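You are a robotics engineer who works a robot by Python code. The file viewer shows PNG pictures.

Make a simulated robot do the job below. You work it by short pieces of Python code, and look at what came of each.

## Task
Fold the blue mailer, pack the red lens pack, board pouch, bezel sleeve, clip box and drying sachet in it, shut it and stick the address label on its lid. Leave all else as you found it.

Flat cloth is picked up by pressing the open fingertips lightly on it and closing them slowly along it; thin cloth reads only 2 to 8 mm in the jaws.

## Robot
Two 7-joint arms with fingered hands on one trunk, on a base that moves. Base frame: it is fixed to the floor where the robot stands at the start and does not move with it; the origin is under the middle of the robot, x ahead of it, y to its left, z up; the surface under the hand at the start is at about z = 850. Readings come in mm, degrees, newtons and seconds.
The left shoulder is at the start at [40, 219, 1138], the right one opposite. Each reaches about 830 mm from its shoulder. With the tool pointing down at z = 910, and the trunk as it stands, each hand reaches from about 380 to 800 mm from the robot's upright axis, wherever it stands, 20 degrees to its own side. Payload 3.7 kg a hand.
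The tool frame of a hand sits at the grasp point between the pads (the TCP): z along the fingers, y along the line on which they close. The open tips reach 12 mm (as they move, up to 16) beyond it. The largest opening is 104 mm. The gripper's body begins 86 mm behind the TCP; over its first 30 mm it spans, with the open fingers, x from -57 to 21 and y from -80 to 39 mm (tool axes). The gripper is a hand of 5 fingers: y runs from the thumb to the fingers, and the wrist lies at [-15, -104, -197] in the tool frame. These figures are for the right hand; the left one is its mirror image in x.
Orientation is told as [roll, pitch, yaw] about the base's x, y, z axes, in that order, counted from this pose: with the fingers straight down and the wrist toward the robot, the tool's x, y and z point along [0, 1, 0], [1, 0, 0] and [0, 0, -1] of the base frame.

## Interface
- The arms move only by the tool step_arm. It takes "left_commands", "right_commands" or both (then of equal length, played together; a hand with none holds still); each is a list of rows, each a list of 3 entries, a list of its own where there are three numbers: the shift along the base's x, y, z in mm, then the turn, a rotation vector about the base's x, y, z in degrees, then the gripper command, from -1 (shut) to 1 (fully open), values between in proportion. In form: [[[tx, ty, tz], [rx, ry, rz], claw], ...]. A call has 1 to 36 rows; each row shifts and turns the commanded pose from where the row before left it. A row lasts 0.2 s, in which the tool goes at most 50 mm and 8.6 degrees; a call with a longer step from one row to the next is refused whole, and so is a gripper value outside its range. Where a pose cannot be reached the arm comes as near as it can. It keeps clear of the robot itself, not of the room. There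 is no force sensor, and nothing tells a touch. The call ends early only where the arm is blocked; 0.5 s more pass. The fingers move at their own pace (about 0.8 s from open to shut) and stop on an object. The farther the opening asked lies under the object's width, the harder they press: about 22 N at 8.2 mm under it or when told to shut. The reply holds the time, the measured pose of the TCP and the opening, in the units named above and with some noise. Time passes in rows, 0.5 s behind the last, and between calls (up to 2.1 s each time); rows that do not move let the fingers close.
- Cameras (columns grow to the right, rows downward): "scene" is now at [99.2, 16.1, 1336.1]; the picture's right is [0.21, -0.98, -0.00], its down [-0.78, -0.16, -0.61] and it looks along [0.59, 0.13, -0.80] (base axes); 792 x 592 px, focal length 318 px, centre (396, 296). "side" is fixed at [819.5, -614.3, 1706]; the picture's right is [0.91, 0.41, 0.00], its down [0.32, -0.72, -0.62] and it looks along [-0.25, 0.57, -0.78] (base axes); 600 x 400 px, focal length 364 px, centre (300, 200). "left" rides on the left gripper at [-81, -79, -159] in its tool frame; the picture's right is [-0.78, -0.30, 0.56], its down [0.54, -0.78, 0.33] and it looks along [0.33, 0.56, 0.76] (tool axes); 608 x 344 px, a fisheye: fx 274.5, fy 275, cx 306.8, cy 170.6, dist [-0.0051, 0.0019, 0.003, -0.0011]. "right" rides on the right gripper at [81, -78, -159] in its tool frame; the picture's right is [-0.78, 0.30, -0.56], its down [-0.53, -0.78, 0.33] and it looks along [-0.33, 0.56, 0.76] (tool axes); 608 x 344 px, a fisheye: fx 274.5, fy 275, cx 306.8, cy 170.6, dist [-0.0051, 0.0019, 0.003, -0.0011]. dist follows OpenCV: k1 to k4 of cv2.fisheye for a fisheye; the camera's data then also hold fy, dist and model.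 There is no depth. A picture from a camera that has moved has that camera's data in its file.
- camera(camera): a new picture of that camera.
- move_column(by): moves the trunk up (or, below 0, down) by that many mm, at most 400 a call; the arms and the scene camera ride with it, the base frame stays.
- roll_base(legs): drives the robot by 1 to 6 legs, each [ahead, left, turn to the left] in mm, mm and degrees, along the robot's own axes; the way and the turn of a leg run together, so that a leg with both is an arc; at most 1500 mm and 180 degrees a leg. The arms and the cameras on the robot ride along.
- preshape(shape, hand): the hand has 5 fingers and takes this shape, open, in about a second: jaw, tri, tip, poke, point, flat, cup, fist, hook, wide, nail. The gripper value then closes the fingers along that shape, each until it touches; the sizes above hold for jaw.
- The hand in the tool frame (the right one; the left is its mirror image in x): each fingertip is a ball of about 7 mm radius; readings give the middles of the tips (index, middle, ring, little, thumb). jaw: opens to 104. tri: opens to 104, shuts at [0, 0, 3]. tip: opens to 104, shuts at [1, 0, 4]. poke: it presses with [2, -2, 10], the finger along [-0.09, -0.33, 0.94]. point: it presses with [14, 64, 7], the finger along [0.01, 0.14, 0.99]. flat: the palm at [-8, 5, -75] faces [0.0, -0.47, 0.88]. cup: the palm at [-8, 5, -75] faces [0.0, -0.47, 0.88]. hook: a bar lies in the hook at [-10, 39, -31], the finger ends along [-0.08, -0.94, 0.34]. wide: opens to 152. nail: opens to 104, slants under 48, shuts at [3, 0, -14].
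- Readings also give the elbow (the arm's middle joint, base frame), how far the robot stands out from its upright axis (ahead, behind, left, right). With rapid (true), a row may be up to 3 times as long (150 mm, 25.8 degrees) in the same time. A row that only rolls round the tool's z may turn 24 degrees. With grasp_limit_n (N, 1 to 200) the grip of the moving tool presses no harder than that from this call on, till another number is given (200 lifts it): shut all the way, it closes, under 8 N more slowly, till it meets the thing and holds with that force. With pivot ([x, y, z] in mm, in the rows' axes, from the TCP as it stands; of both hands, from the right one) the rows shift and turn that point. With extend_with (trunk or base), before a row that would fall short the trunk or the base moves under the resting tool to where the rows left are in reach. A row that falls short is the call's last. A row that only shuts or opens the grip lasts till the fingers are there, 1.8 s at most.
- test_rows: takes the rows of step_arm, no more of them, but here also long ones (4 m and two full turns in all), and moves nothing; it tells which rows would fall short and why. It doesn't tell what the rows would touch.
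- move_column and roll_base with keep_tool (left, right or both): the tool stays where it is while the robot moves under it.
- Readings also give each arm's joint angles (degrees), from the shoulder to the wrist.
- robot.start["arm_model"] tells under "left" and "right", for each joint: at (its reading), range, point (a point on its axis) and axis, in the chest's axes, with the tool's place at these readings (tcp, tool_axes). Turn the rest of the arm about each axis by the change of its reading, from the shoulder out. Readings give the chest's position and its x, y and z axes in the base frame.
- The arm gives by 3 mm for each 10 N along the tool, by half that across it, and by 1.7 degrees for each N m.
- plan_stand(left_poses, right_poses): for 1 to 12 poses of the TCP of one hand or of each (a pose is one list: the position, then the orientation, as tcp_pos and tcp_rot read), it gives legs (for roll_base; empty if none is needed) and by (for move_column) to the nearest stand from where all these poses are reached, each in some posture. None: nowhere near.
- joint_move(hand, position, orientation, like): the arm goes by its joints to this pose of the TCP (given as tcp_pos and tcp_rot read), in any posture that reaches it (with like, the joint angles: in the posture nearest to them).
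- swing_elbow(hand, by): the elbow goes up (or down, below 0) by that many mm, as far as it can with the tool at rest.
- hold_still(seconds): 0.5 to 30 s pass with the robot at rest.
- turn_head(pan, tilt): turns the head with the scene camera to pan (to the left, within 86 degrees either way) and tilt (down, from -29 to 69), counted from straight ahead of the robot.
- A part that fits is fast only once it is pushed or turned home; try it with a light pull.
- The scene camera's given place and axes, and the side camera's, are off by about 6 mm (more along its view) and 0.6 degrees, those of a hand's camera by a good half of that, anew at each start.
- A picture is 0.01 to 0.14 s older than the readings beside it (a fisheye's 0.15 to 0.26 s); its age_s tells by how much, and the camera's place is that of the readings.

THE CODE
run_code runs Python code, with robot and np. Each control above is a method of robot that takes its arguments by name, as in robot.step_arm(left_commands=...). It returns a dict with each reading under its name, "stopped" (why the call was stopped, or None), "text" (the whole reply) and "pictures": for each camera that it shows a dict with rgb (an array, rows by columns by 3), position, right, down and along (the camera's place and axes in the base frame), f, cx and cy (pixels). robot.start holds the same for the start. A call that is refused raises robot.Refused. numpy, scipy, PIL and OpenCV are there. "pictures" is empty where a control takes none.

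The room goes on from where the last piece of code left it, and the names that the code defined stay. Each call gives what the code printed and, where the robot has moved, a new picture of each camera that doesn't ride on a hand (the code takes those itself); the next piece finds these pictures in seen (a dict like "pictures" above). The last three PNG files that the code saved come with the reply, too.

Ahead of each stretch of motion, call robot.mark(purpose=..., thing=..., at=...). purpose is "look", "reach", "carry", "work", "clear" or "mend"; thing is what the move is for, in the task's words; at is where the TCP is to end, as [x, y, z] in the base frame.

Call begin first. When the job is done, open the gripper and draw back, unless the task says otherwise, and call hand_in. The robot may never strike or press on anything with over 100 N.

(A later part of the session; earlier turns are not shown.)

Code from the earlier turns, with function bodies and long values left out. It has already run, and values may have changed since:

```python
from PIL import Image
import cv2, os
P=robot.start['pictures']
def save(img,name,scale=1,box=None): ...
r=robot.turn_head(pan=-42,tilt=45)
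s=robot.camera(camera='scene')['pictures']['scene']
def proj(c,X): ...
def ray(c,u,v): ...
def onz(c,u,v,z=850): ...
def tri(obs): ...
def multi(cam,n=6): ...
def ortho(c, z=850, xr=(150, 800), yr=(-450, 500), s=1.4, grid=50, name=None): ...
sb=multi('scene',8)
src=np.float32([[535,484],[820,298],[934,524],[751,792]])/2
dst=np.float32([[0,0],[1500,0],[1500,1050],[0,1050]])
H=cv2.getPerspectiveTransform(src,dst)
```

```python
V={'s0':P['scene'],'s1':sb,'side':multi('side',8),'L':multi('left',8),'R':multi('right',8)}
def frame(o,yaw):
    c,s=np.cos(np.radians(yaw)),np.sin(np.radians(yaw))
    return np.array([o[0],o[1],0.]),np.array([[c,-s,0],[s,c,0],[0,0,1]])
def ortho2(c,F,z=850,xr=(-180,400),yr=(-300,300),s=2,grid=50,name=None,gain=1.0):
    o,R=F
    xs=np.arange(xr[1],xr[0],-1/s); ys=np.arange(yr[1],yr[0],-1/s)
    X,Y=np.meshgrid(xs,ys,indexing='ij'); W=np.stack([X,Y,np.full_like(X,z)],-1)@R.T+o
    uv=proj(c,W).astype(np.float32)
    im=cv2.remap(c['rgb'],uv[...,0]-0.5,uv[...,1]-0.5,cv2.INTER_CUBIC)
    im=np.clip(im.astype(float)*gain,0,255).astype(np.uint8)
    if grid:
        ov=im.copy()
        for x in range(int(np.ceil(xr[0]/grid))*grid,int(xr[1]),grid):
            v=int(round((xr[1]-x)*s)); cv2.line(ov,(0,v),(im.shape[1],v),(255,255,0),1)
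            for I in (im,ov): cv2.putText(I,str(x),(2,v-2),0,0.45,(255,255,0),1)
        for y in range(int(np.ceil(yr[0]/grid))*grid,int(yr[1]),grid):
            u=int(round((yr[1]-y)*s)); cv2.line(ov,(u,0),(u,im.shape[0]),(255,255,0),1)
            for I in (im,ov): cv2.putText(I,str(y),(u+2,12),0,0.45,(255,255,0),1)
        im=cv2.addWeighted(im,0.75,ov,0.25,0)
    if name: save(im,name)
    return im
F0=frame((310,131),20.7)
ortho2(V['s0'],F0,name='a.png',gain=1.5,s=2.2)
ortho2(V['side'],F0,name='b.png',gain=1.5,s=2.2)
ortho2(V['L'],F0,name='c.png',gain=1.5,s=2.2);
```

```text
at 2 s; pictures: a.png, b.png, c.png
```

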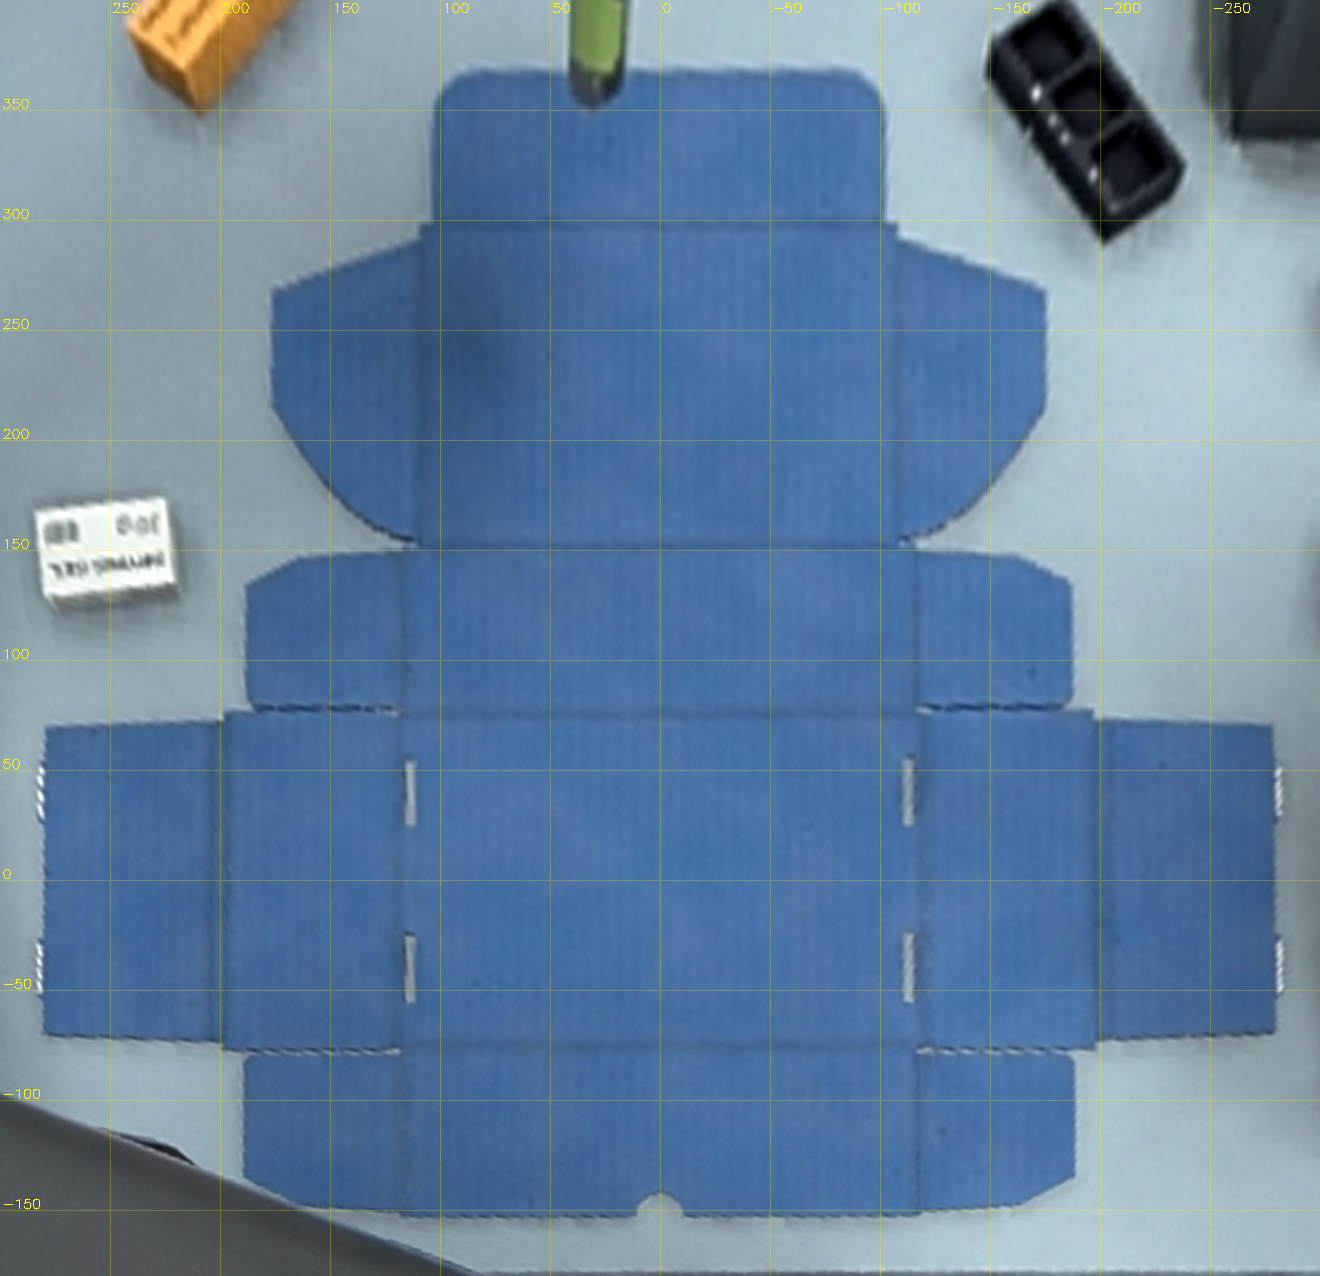

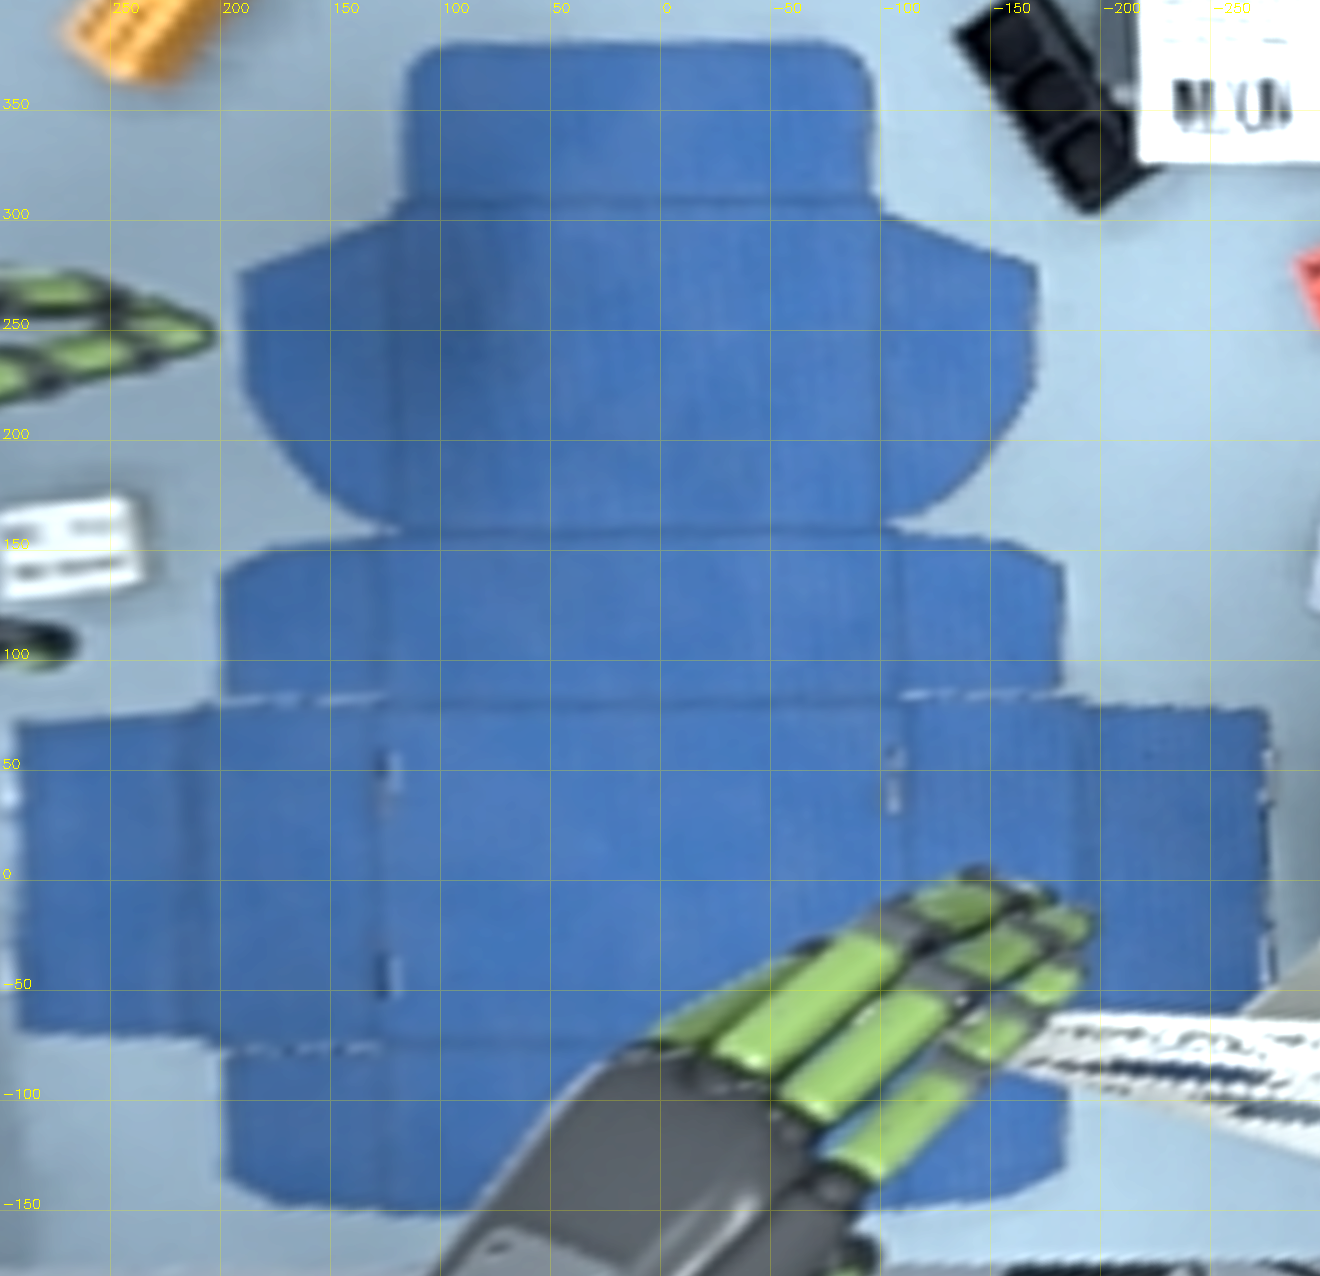

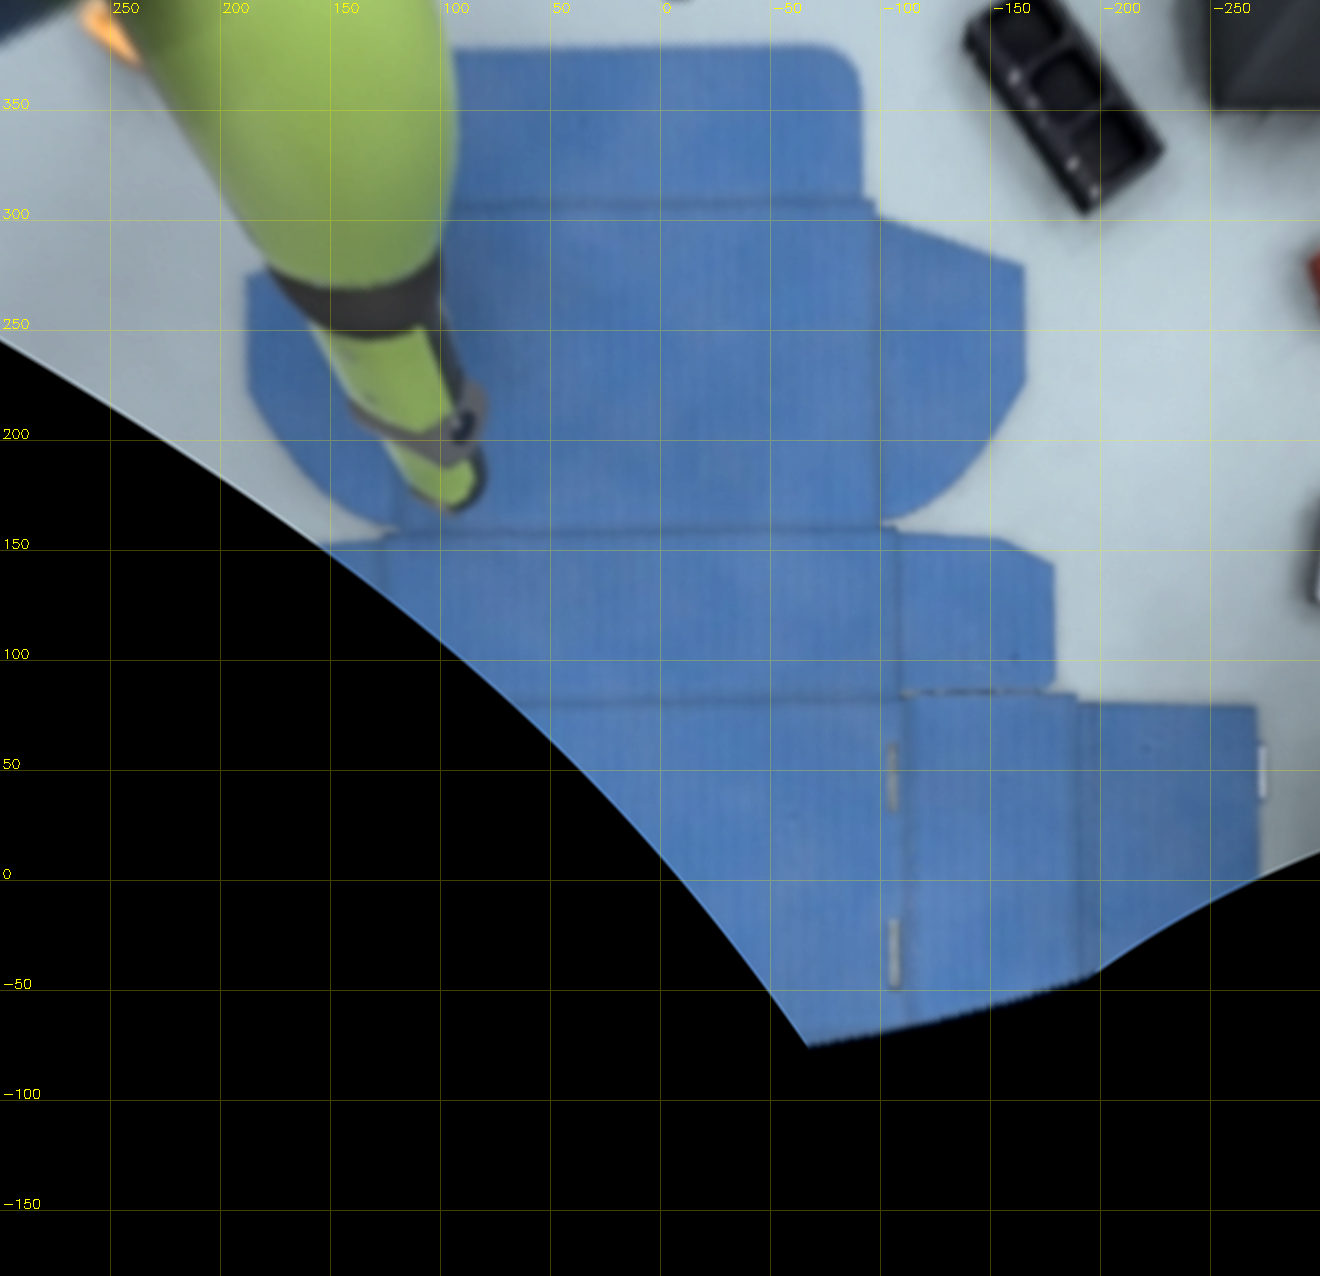

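```python
from scipy.spatial.transform import Rotation as Rot
from scipy.optimize import least_squares
def chroma(im):
    f=im.astype(np.float32)+5; return (f[...,2]-f[...,0])/(f[...,2]+f[...,0])
XR=(-200,420);YR=(-330,330);SS=2
O={k:ortho2(c,F0,xr=XR,yr=YR,s=SS,grid=0) for k,c in V.items()}
half=[(369,97),(298,104),(268,176),(215,176),(153,112),(134,188),(77,193),(70,280),(-70,280),(-77,193),(-134,188),(40,113),(-40,113)]
feats=[(v,s*u) for v,u in half for s in (1,-1)]+[(-147,0)]
obs={k:{} for k in V}
T=chroma(O['s0'])
for i,(v,u) in enumerate(feats):
    r0=int((XR[1]-v)*SS);c0=int((YR[1]-u)*SS);h=40
    if (v,u)==(-134,188): h=22
    tp=T[r0-h:r0+h,c0-h:c0+h]
    for k in V:
        I=chroma(O[k]); m=36
        if r0-h-m<0 or c0-h-m<0: continue
        win=I[r0-h-m:r0+h+m,c0-h-m:c0+h+m]
        res=cv2.matchTemplate(win,tp,cv2.TM_CCOEFF_NORMED); _,mx,_,(bx,by)=cv2.minMaxLoc(res)
        if mx<(0.93 if abs(u)!=113 else 0.7) or bx in(0,res.shape[1]-1) or by in(0,res.shape[0]-1): continue
        dx=0.5*(res[by,bx-1]-res[by,bx+1])/(res[by,bx-1]-2*mx+res[by,bx+1]); dy=0.5*(res[by-1,bx]-res[by+1,bx])/(res[by-1,bx]-2*mx+res[by+1,bx])
        vv=v-(by+dy-m)/SS; uu=u-(bx+dx-m)/SS
        obs[k][i]=proj(V[k],F0[1]@np.array([vv,uu,850])+F0[0])
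print({k:len(o) for k,o in obs.items()})
ortho2(V['s1'],F0,name='a.png',gain=1.5,s=1.5)
# thumb tips in the scene pictures
R0=np.array([[0,1,0],[1,0,0],[0,0,-1.]]).T
def rpy2R(rpy): return Rot.from_euler('xyz',rpy,degrees=True).as_matrix()@R0
def R2rpy(R): return Rot.from_matrix(R@R0.T).as_euler('xyz',degrees=True)
def tips(rd,h): return np.array(rd[h+'_tcp_pos'])+np.array(rd[h+'_fingertips'])@rpy2R(rd[h+'_tcp_rot']).T
ims=[]
for k,h in (('s0','left'),('s0','right'),('s1','right'),('side','left'),('side','right'),('L','left'),('R','right')):
    X=tips(robot.start,h); uv=proj(V[k],X); 
    cen=uv[4] if k!='side' else uv[:].mean(0)
    x0,y0=int(cen[0]-25),int(cen[1]-25)
    im=cv2.resize(V[k]['rgb'][y0:y0+50,x0:x0+50],None,fx=8,fy=8,interpolation=cv2.INTER_CUBIC).copy()
    for j in range(5):
        rr=7*V[k]['f']/np.linalg.norm(X[j]-V[k]['position'])*8
        cv2.circle(im,(int((uv[j,0]-x0)*8),int((uv[j,1]-y0)*8)),int(rr),(255,0,0),1)
    ims.append(im); print(k,h,x0,y0,uv[4].round(1))
ims.append(ims[-1]*0)
save(np.vstack([np.hstack(ims[:4]),np.hstack(ims[4:])]),'b.png')
```

```text
{'s0': 27, 's1': 13, 'side': 24, 'L': 11, 'R': 13}
s0 left 300 190 [325.8 215.1]
s0 right 657 204 [682.2 229.2]
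s1 right 294 206 [319.  231.7]
side left 297 79 [290.8 100.8]
side right 204 158 [196.2 166.1]
L left 313 272 [338.9 297.8]
R right 249 275 [274.7 300.1]
at 2 s; pictures: a.png, b.png
```

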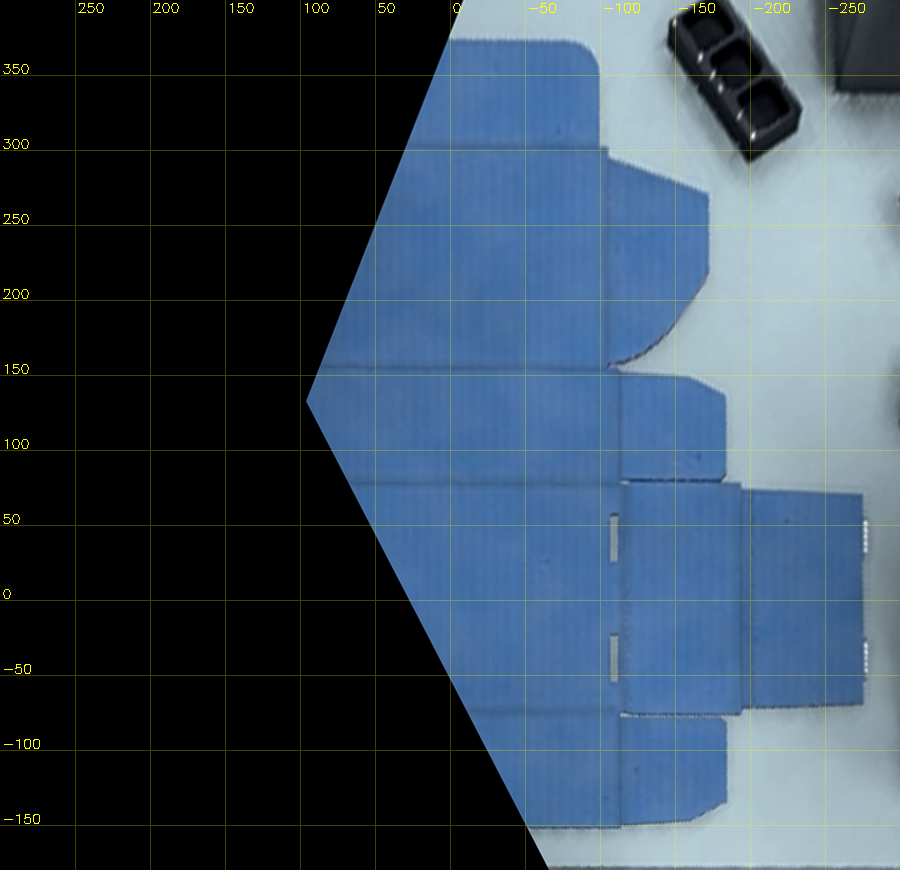

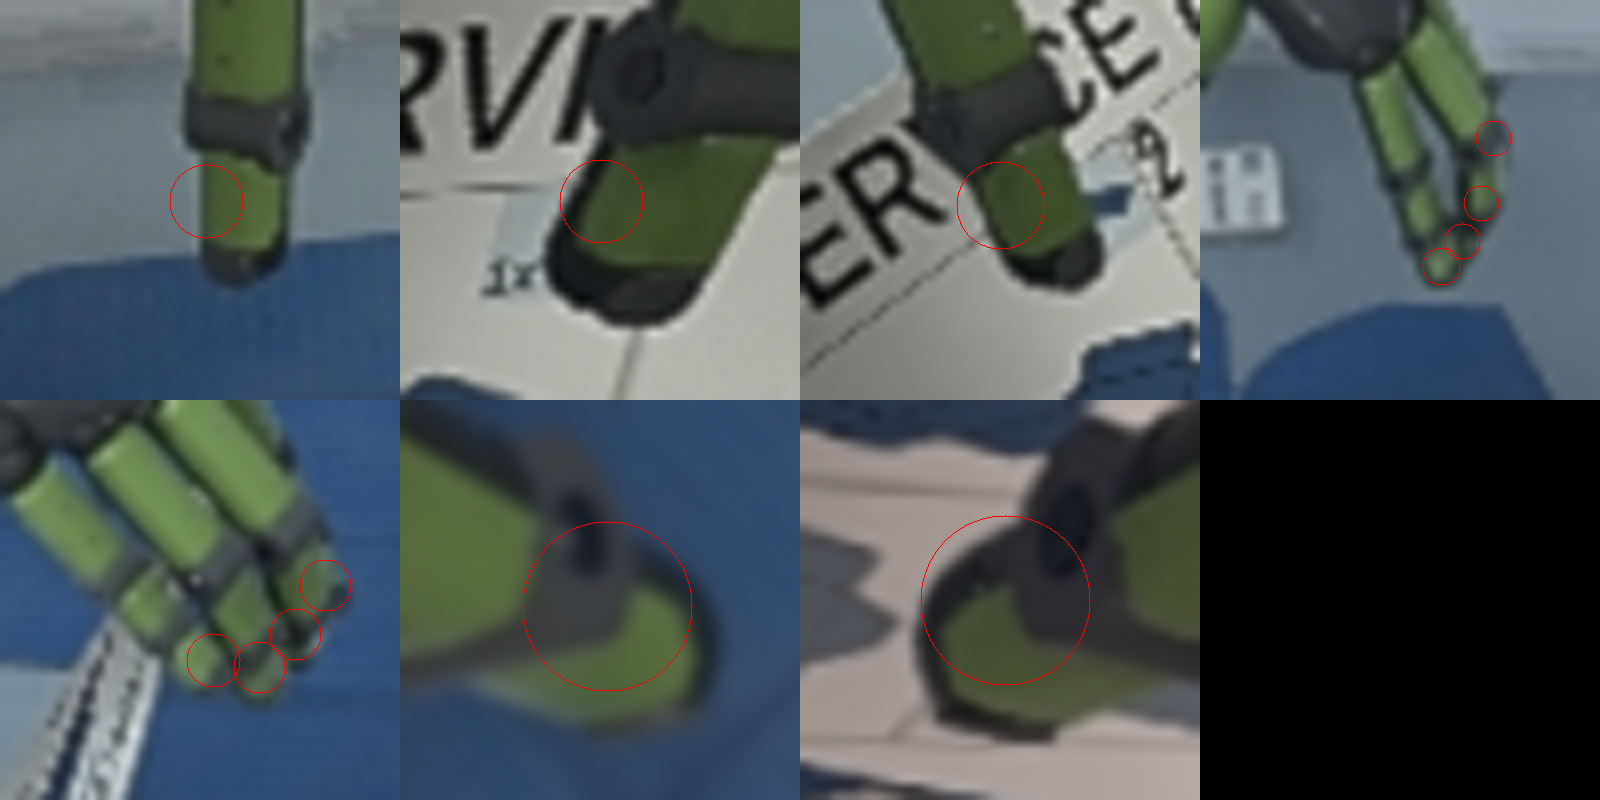

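```python
def corr(c,p):
    Rm=np.stack([c['right'],c['down'],c['along']],1).astype(float)
    U,_,Wt=np.linalg.svd(Rm); Rm=U@Wt
    R2=Rm@Rot.from_rotvec(np.radians(p[3:6])).as_matrix()
    d=dict(c); d['position']=np.asarray(c['position'])+Rm@p[:3]; d['right'],d['down'],d['along']=R2[:,0],R2[:,1],R2[:,2]; return d
cam_of={'s0':0,'s1':0,'side':1,'L':2,'R':3}
sig=np.array([[4,4,7,.45,.45,.45]]*2+[[2.3,2.3,4,.27,.27,.27]]*2)
tipobs=[('s0',tips(robot.start,'left')[4],(300+240/8,190+246/8)),('s0',tips(robot.start,'right')[4],(657+235/8,204+262/8)),('s1',tips(robot.start,'right')[4],(294+250/8,206+245/8)),
 ('side',tips(robot.start,'left')[0],(297+241/8,79+270/8)),('side',tips(robot.start,'right')[1],(204+258/8,158+278/8))]
def res(x):
    cp=x[:24].reshape(4,6); z=x[24]; pts=x[25:].reshape(-1,2); r=[(cp/sig).ravel(),[(z-850)/10]]
    for k in V:
        c=corr(V[k],cp[cam_of[k]])
        for i,uv in obs[k].items(): r.append((proj(c,[pts[i,0],pts[i,1],z])-uv)/0.4)
    for k,X,uv in tipobs: r.append((proj(corr(V[k],cp[cam_of[k]]),X)-uv)/2.0)
    return np.concatenate(r)
x0=np.concatenate([np.zeros(24),[850],np.array([(F0[1]@[v,u,0]+F0[0])[:2] for v,u in feats]).ravel()])
so=least_squares(res,x0,loss='soft_l1')
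CP=so.x[:24].reshape(4,6); print(CP.round(2), so.x[24], np.sqrt(np.mean(so.fun**2)))
cov=np.linalg.inv(so.jac.T@so.jac); print('sd z',np.sqrt(cov[24,24]), np.sqrt(np.diag(cov))[25:29])
pts=so.x[25:].reshape(-1,2)
A=np.array(feats,float); ca,cb=A.mean(0),pts.mean(0)
za=(A-ca)@[1,1j]; zb=(pts-cb)@[1,1j]; q=(zb*za.conj()).sum()/(abs(za)**2).sum()
org=cb@[1,1j]-q*(ca@[1,1j]); print('scale',abs(q),'yaw',np.degrees(np.angle(q)),'origin',org)
CAMI={'scene':0,'side':1,'left':2,'right':3}
def cam(name,n=3): return corr(multi(name,n),CP[CAMI[name]])
ZT=so.x[24]
F1=frame((org.real,org.imag),np.degrees(np.angle(q)))
VC={k:corr(V[k],CP[cam_of[k]]) for k in V}
ortho2(VC['side'],F1,z=ZT,xr=(-250,520),yr=(-800,450),s=1.2,name='a.png')
ortho2(VC['s0'],F1,z=ZT,xr=(-100,170),yr=(-300,-60),s=5,grid=10,gain=1.5,name='b.png')
ortho2(VC['s1'],F1,z=ZT,xr=(-100,170),yr=(-300,-60),s=5,grid=10,gain=1.5,name='c.png');
```

```text
[[-1.84 -0.62 -3.83  0.64 -0.51 -0.38]
 [ 1.98 -2.57  1.37 -0.02 -0.05 -0.21]
 [-1.3  -2.45 -4.76  0.15 -0.05 -0.01]
 [-0.29 -0.03  5.75  0.11  0.03  0.11]] 854.0494340022202 0.5861597245598837
sd z 2.715824561381881 [2.96632078 2.46122791 3.06858119 1.81631877]
scale 1.0102017472583928 yaw 21.296882966979343 origin (313.2137578607359+138.26491588712412j)
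at 2 s; pictures: a.png, b.png, c.png
```

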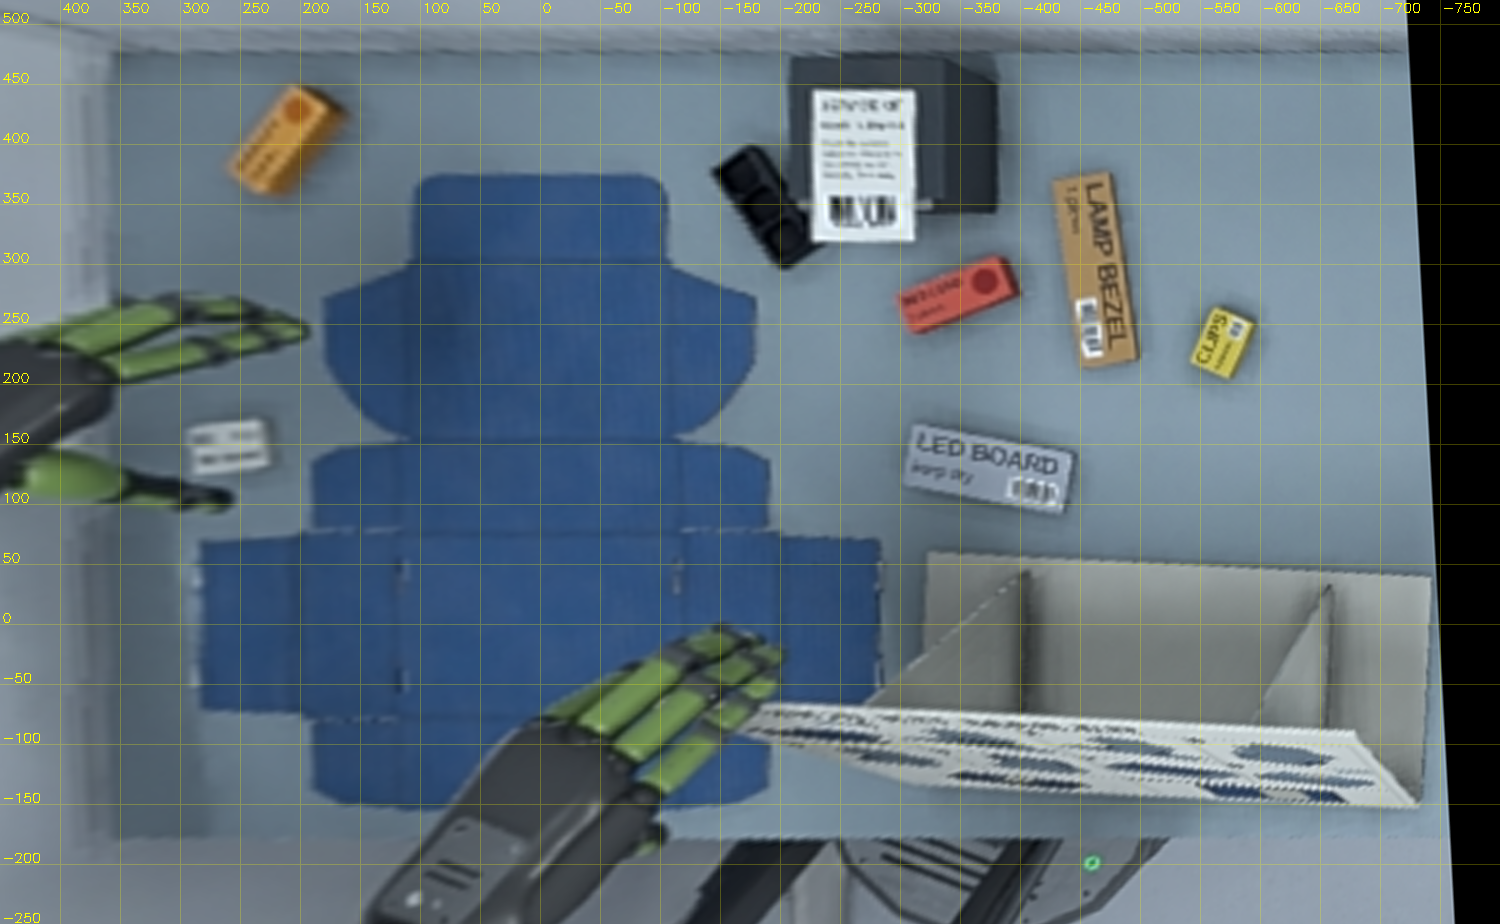

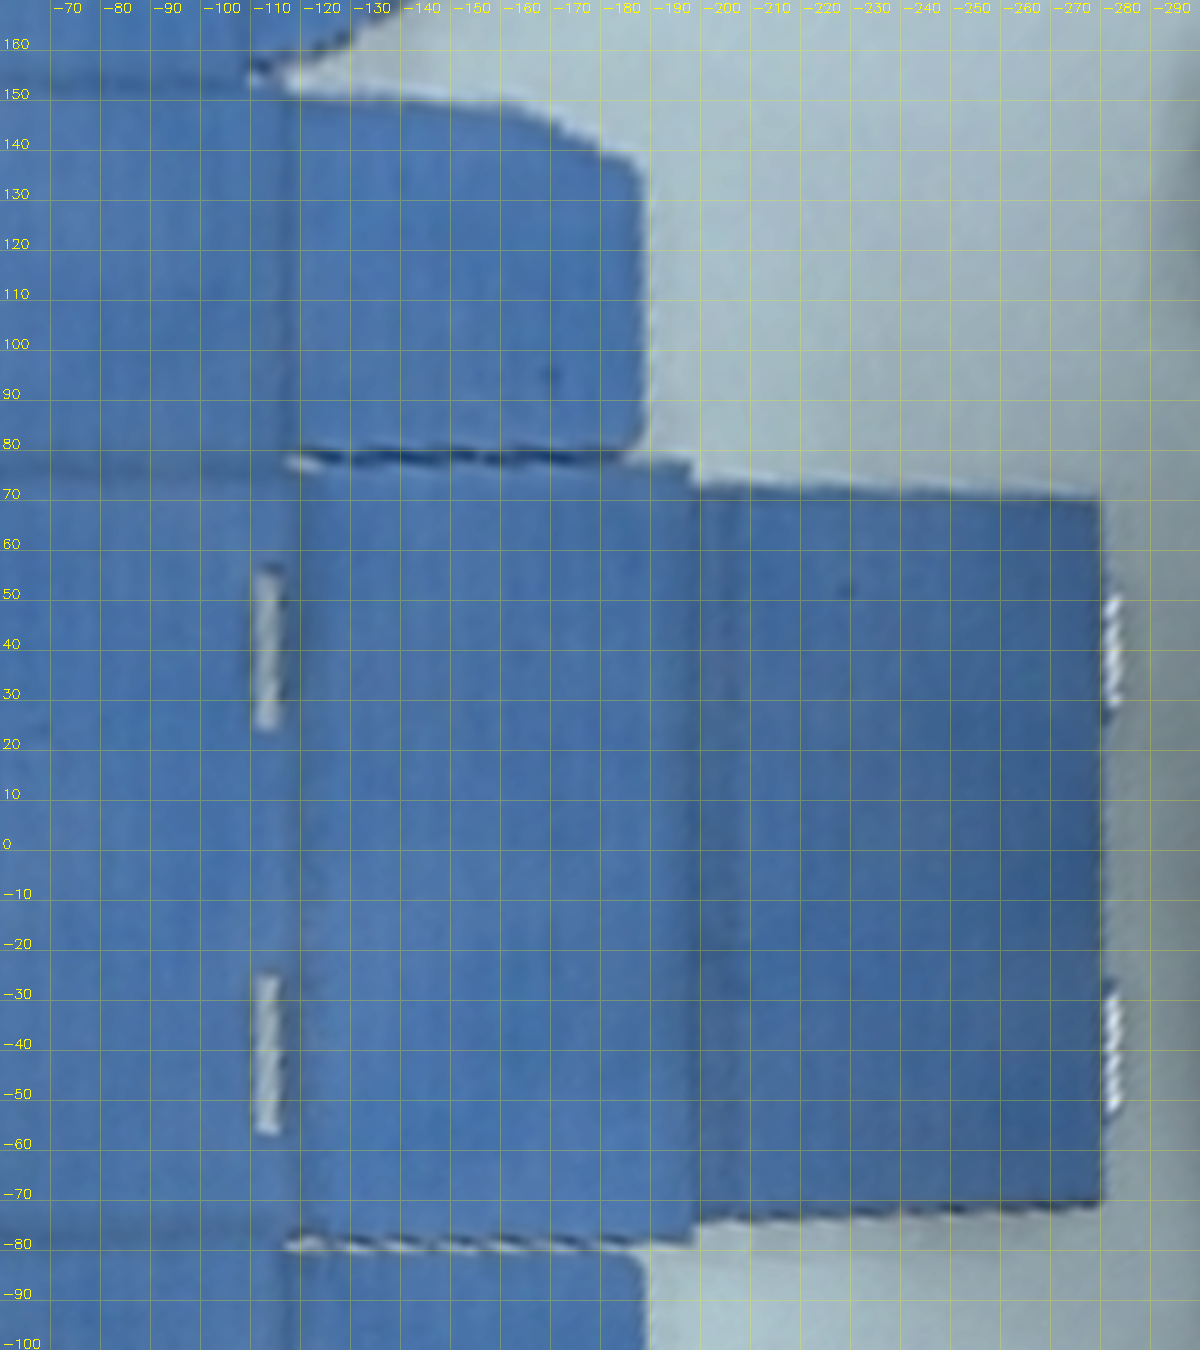

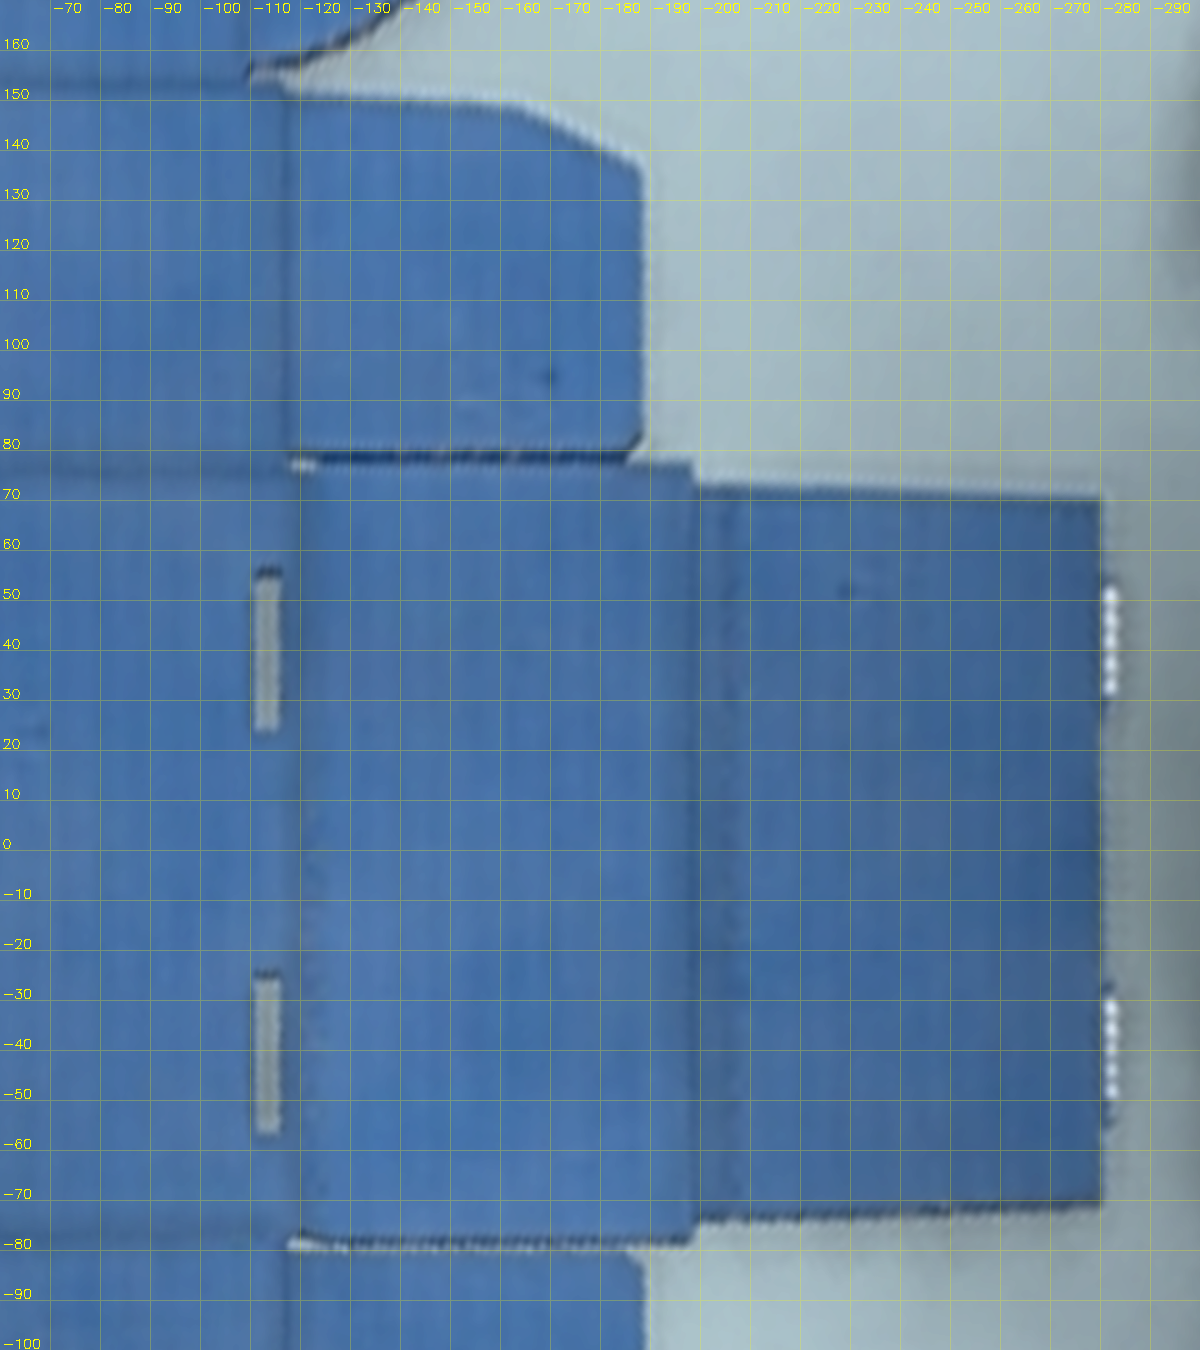

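```python
def toF(X,F=None):
    F=F or F1; return (np.asarray(X,float)-F[0])@F[1]
def frF(X,F=None):
    F=F or F1; return np.asarray(X,float)@F[1].T+F[0]
save(V['side']['rgb'],'a.png',2.5)
c=VC['side']
for uv in [(5,214),(60,216),(120,220),(5,188),(60,190)]:
    print(uv,toF(onz(c,*uv,0)).round())
# room corner line
for uv in [(392,85),(409,0)]:
    d=ray(c,*uv)@F1[1]; p=toF(c['position']); 
    for vv in (480,500,520): print(uv,vv,(p+d*(vv-p[0])/d[0]).round())
# board top corners
X,e=tri([(VC['s0'],500+440/4,160+180/4),(VC['s1'],535/2,484/2),(VC['R'],467/2,385/2)]); print('board top left',toF(X).round(),e)
print('board foot',toF(onz(VC['s0'],500+285/4,160+1005/4,852)).round())
for uv in [(20,5),(100,85),(140,135)]:
    print(uv,toF(onz(VC['s0'],*uv,0)).round())
print('robot',toF([0,0,0]).round(), toF(robot.start['left_elbow']).round(), toF(robot.start['right_elbow']).round())
```

```text
(5, 214) [-1567.   271.     0.]
(60, 216) [-1243.   274.    -0.]
(120, 220) [-888.  265.    0.]
(5, 188) [-1675.   462.     0.]
(60, 190) [-1332.   465.     0.]
(392, 85) 480 [480. 302. 914.]
(392, 85) 500 [500. 387. 858.]
(392, 85) 520 [520. 472. 801.]
(409, 0) 480 [ 480.  336. 1199.]
(409, 0) 500 [ 500.  423. 1163.]
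(409, 0) 520 [ 520.  510. 1127.]
board top left [  19. -322. 1115.] [[0.2, 0.6], [0.2, -0.5], [-0.9, -1.0]]
board foot [-129. -318.  852.]
(20, 5) [8725. 5746.    0.]
(100, 85) [4225. 2610.    0.]
(140, 135) [2917. 1776.    0.]
robot [-342.  -15.    0.] [  73.  258. 1061.] [-248. -525. 1147.]
at 2 s; pictures: a.png
```

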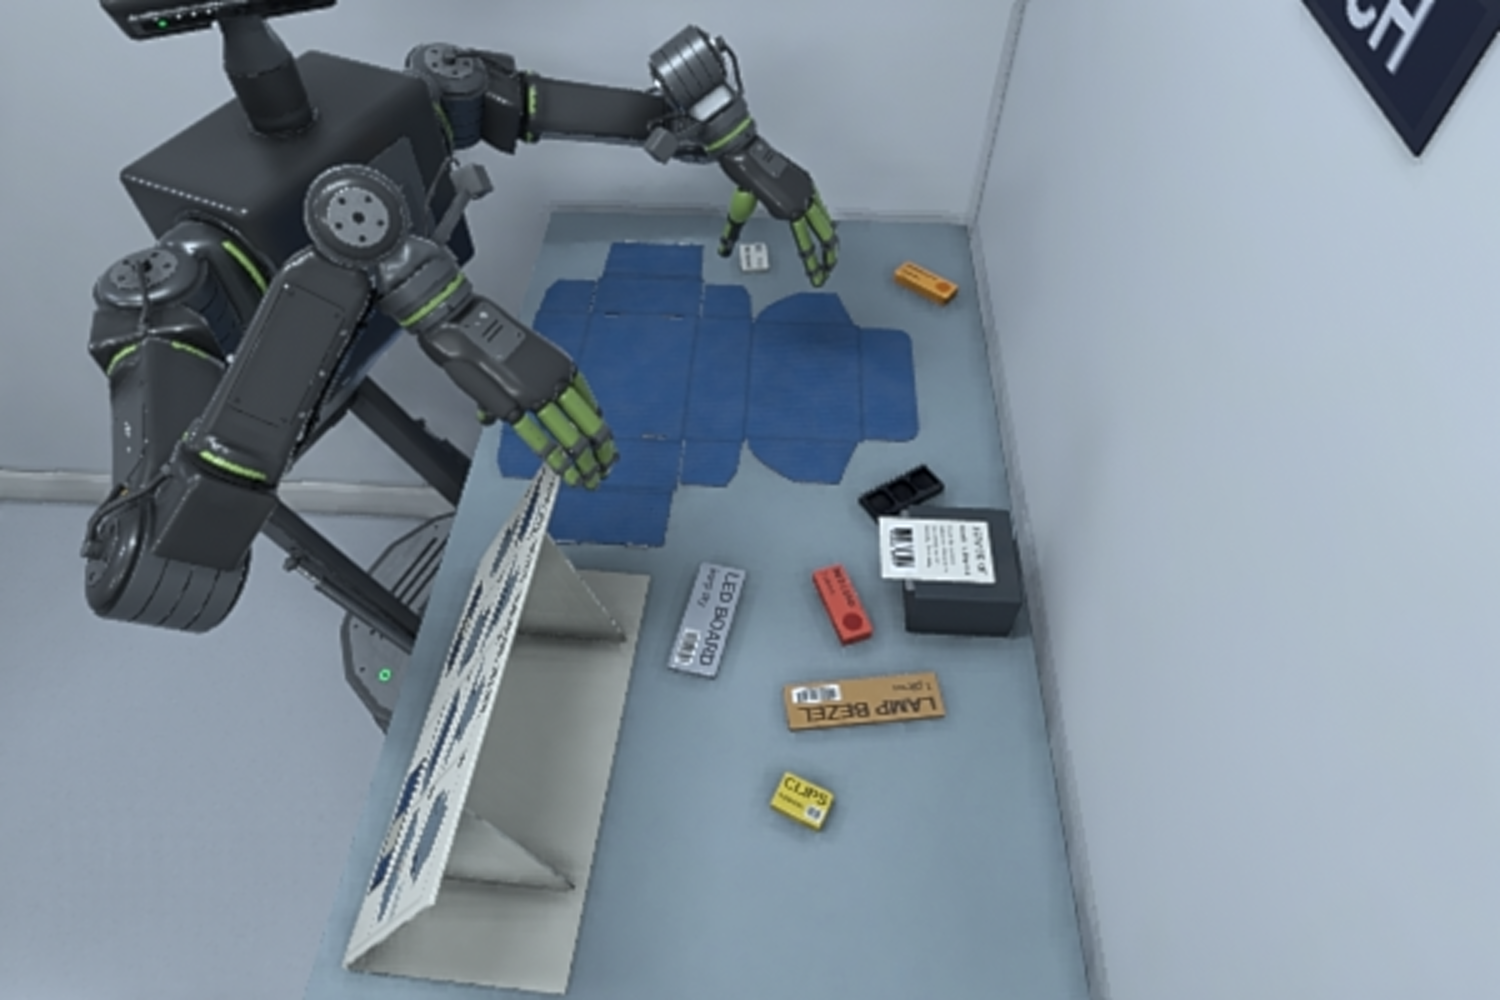

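```python
AM=robot.start['arm_model']
def fk(h,q,chest_p,chest_R):
    m=AM[h]; Rr=np.eye(3); t=np.zeros(3); pts=[]; axs=[]
    for i in range(7):
        p=Rr@np.array(m['point'][i])+t; a=Rr@np.array(m['axis'][i]); a/=np.linalg.norm(a)
        pts.append(p); axs.append(a)
        Q=Rot.from_rotvec(a*np.radians(q[i]-m['at'][i])).as_matrix()
        Rr=Q@Rr; t=Q@(t-p)+p
    tcp=Rr@np.array(m['tcp'])+t; Rt=Rr@np.array(m['tool_axes']).T
    return chest_R@tcp+chest_p, chest_R@Rt, np.array(pts)@chest_R.T+chest_p, np.array(axs)@chest_R.T
st=robot.start
cp=np.array(st['chest position']); cR=np.array(st['chest axes']).T
for h in ('left','right'):
    p,R,pts,axs=fk(h,st[h+'_joint angles'],cp,cR); print(p.round(1),st[h+'_tcp_pos'],R2rpy(R).round(1)); print(((pts-p)@R).round()); print((axs@R).round(2))
print(robot.test_rows(left_commands=[[[0,0,-180],[0,0,0],1],[[-100,0,0],[0,0,0],1],[[-60,0,0],[0,0,0],1],[[-60,0,0],[0,0,0],1]]))
print(robot.plan_stand(left_poses=[[200,100,860,0,0,21],[560,230,860,0,0,21]]))
```

```text
[ 486.8  189.9 1051.8] [489.8, 188.7, 1051.2] [-0.   0.   0.1]
[[ -38. -447.  -85.]
 [  31. -447.  -85.]
 [  90. -377.  -59.]
 [ 218. -202.  -10.]
 [ 158. -158.  -70.]
 [  15. -104. -197.]
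 [  15.  -71. -153.]]
[[-1.   -0.    0.  ]
 [-0.    0.35 -0.94]
 [-0.62 -0.73 -0.28]
 [-0.6   0.22  0.77]
 [ 0.72 -0.27  0.64]
 [-0.64 -0.61  0.46]
 [ 0.   -0.6  -0.8 ]]
[ 444.8 -203.8 1131.8] [447.6, -204.9, 1132.0] [-0.1 -0.1 -0. ]
[[  54. -405.   -6.]
 [ -15. -405.   -6.]
 [ -84. -339.   -5.]
 [-234. -175.  -15.]
 [-170. -141.  -77.]
 [ -15. -104. -197.]
 [ -15.  -71. -153.]]
[[-1.    0.    0.  ]
 [ 0.   -0.02  1.  ]
 [-0.72  0.69  0.01]
 [-0.47 -0.47 -0.75]
 [ 0.78  0.18 -0.6 ]
 [ 0.55 -0.67  0.5 ]
 [-0.    0.6   0.8 ]]
{'stopped': None, 'text': 'left hand would fall short: row 3, 4 (row 3: joint 4 at its end (1 is at the shoulder); short by 34.0 mm and 0.0 degrees; the last pose is in reach with the trunk moved by -300.0 mm; with extend_with the robot looks for a place from which the rows are in reach)\nleft fingertips at the last pose, as now bent (base frame): [[326.0, 183.0, 869.0], [327.0, 200.0, 868.0], [328.0, 217.0, 872.0], [325.0, 232.0, 891.0], [209.0, 189.0, 870.0]]', 'left hand would fall short': 'row 3, 4 (row 3: joint 4 at its end (1 is at the shoulder); short by 34.0 mm and 0.0 degrees; the last pose is in reach with the trunk moved by -300.0 mm; with extend_with the robot looks for a place from which the rows are in reach)', 'left fingertips at the last pose, as now bent (base frame)': [[326.0, 183.0, 869.0], [327.0, 200.0, 868.0], [328.0, 217.0, 872.0], [325.0, 232.0, 891.0], [209.0, 189.0, 870.0]], 'pictures': {}}
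{'stopped': None, 'text': 'legs: [[0.0, -75.0, 0.0]]\nby: -300.0', 'legs': [[0.0, -75.0, 0.0]], 'by': -300.0, 'pictures': {}}
at 2 s; pictures: scene, side
```

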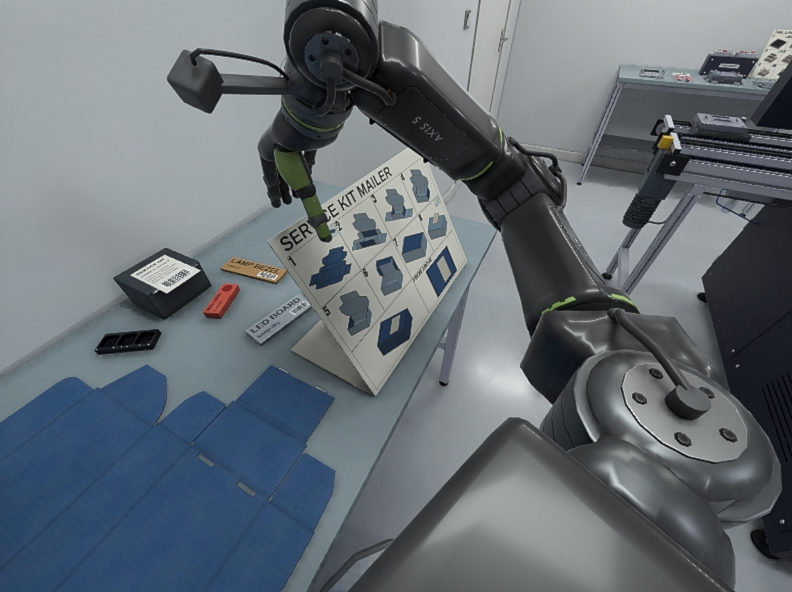

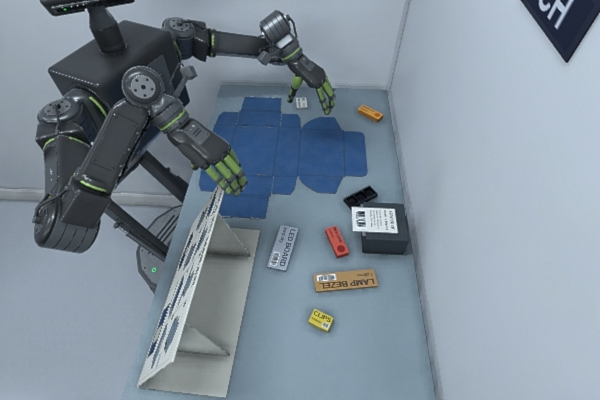

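```python
def chain(pts,rs,n=4):
    out=[]
    for a,b,ra,rb in zip(pts[:-1],pts[1:],rs[:-1],rs[1:]):
        for t in np.linspace(0,1,n,endpoint=False): out.append([*(np.array(a)*(1-t)+np.array(b)*t),ra*(1-t)+rb*t])
    out.append([*pts[-1],rs[-1]]); return out
MCP=np.array([[12,22,-80],[-8,25,-80],[-27,20,-80],[-45,10,-84.]])
def finger_pts(i,tip):
    tip=np.array(tip,float)
    if i<4:
        a=MCP[i]; l1,l2=(47,50) if i<3 else (42,45); out=np.array([0,1.,0])
    else:
        a=np.array([3,-48,-100.]); l1,l2=55,52; out=np.array([0,-1.,0])
    d=tip-a; L=np.linalg.norm(d); e=d/L
    n=np.cross([1,0,0],e); n/=np.linalg.norm(n)
    if i<4: n=-n
    x=np.clip((l1*l1-l2*l2+L*L)/(2*L),0,l1) if L<l1+l2 else L*l1/(l1+l2); hh=np.sqrt(max(l1*l1-x*x,0)) if L<l1+l2 else 0
    return [a,a+e*x+n*hh,tip]
def hand_spheres(h,tp):
    tp=np.array(tp,float).copy()
    if h=='left': tp[:,0]*=-1
    S=[];lab=[]
    def add(l,s): S.extend(s); lab.extend([l]*len(s))
    add('wrist',[[-15,-104,-197,50],[-15,-75,-158,42],[-15,-58,-136,36]])
    for x in (4,-17,-39): add('palm',chain([[x*0.8-3,-38,-116],[x,-8,-100],[x,18,-86]],[20,19,15],2))
    for i in range(4): add('f%d'%i,chain(finger_pts(i,tp[i]),[10,9.5,7.5],5))
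    add('f4',chain(finger_pts(4,tp[4]),[19,12,8],5))
    add('cam',[[86,-87,-171,28]]+chain([[20,-85,-168],[70,-86,-170]],[14,12],2))
    S=np.array(S,float)
    if h=='left': S[:,0]*=-1
    return S,lab
def arm_spheres(pts,axs):
    S=chain([pts[1],pts[3]],[58,55],6)+chain([pts[3],pts[5]],[52,42],6)
    S+=[[*(pts[5]+axs[5]*s),42] for s in (-25,25)]+[[*(pts[3]+axs[3]*s),52] for s in (-20,20)]
    return np.array(S)
def body(rd,h):
    p=np.array(rd[h+'_tcp_pos']);R=rpy2R(rd[h+'_tcp_rot'])
    S,lab=hand_spheres(h,rd[h+'_fingertips']); S[:,:3]=S[:,:3]@R.T+p
    _,_,pts,axs=fk(h,rd[h+'_joint angles'],np.array(rd['chest position']),np.array(rd['chest axes']).T)
    return S,arm_spheres(pts,axs)
def overlay(c,Ss,sc=2,box=None,name=None):
    im=cv2.resize(c['rgb'],None,fx=sc,fy=sc,interpolation=cv2.INTER_CUBIC).copy()
    for S in Ss:
        for s in S:
            d=s[:3]-c['position']; z=d@c['along']
            if z<40: continue
            uv=proj(c,s[:3])*sc; rr=s[3]*c['f']/(np.linalg.norm(d) if c.get('model') else z)*sc
            cv2.circle(im,(int(uv[0]),int(uv[1])),int(rr),(255,60,60),1)
    if box: im=im[box[1]*sc:box[3]*sc,box[0]*sc:box[2]*sc]
    if name: save(im,name)
    return im
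Ss=[*body(st,'left'),*body(st,'right')]
overlay(VC['side'],Ss,4,(20,0,360,270),'a.png')
overlay(VC['s0'],Ss,3,(0,0,420,420),'b.png')
overlay(VC['R'],[body(st,'right')[0][3:-4]],2,None,'c.png');
```

```text
at 2 s; pictures: a.png, b.png, c.png
```

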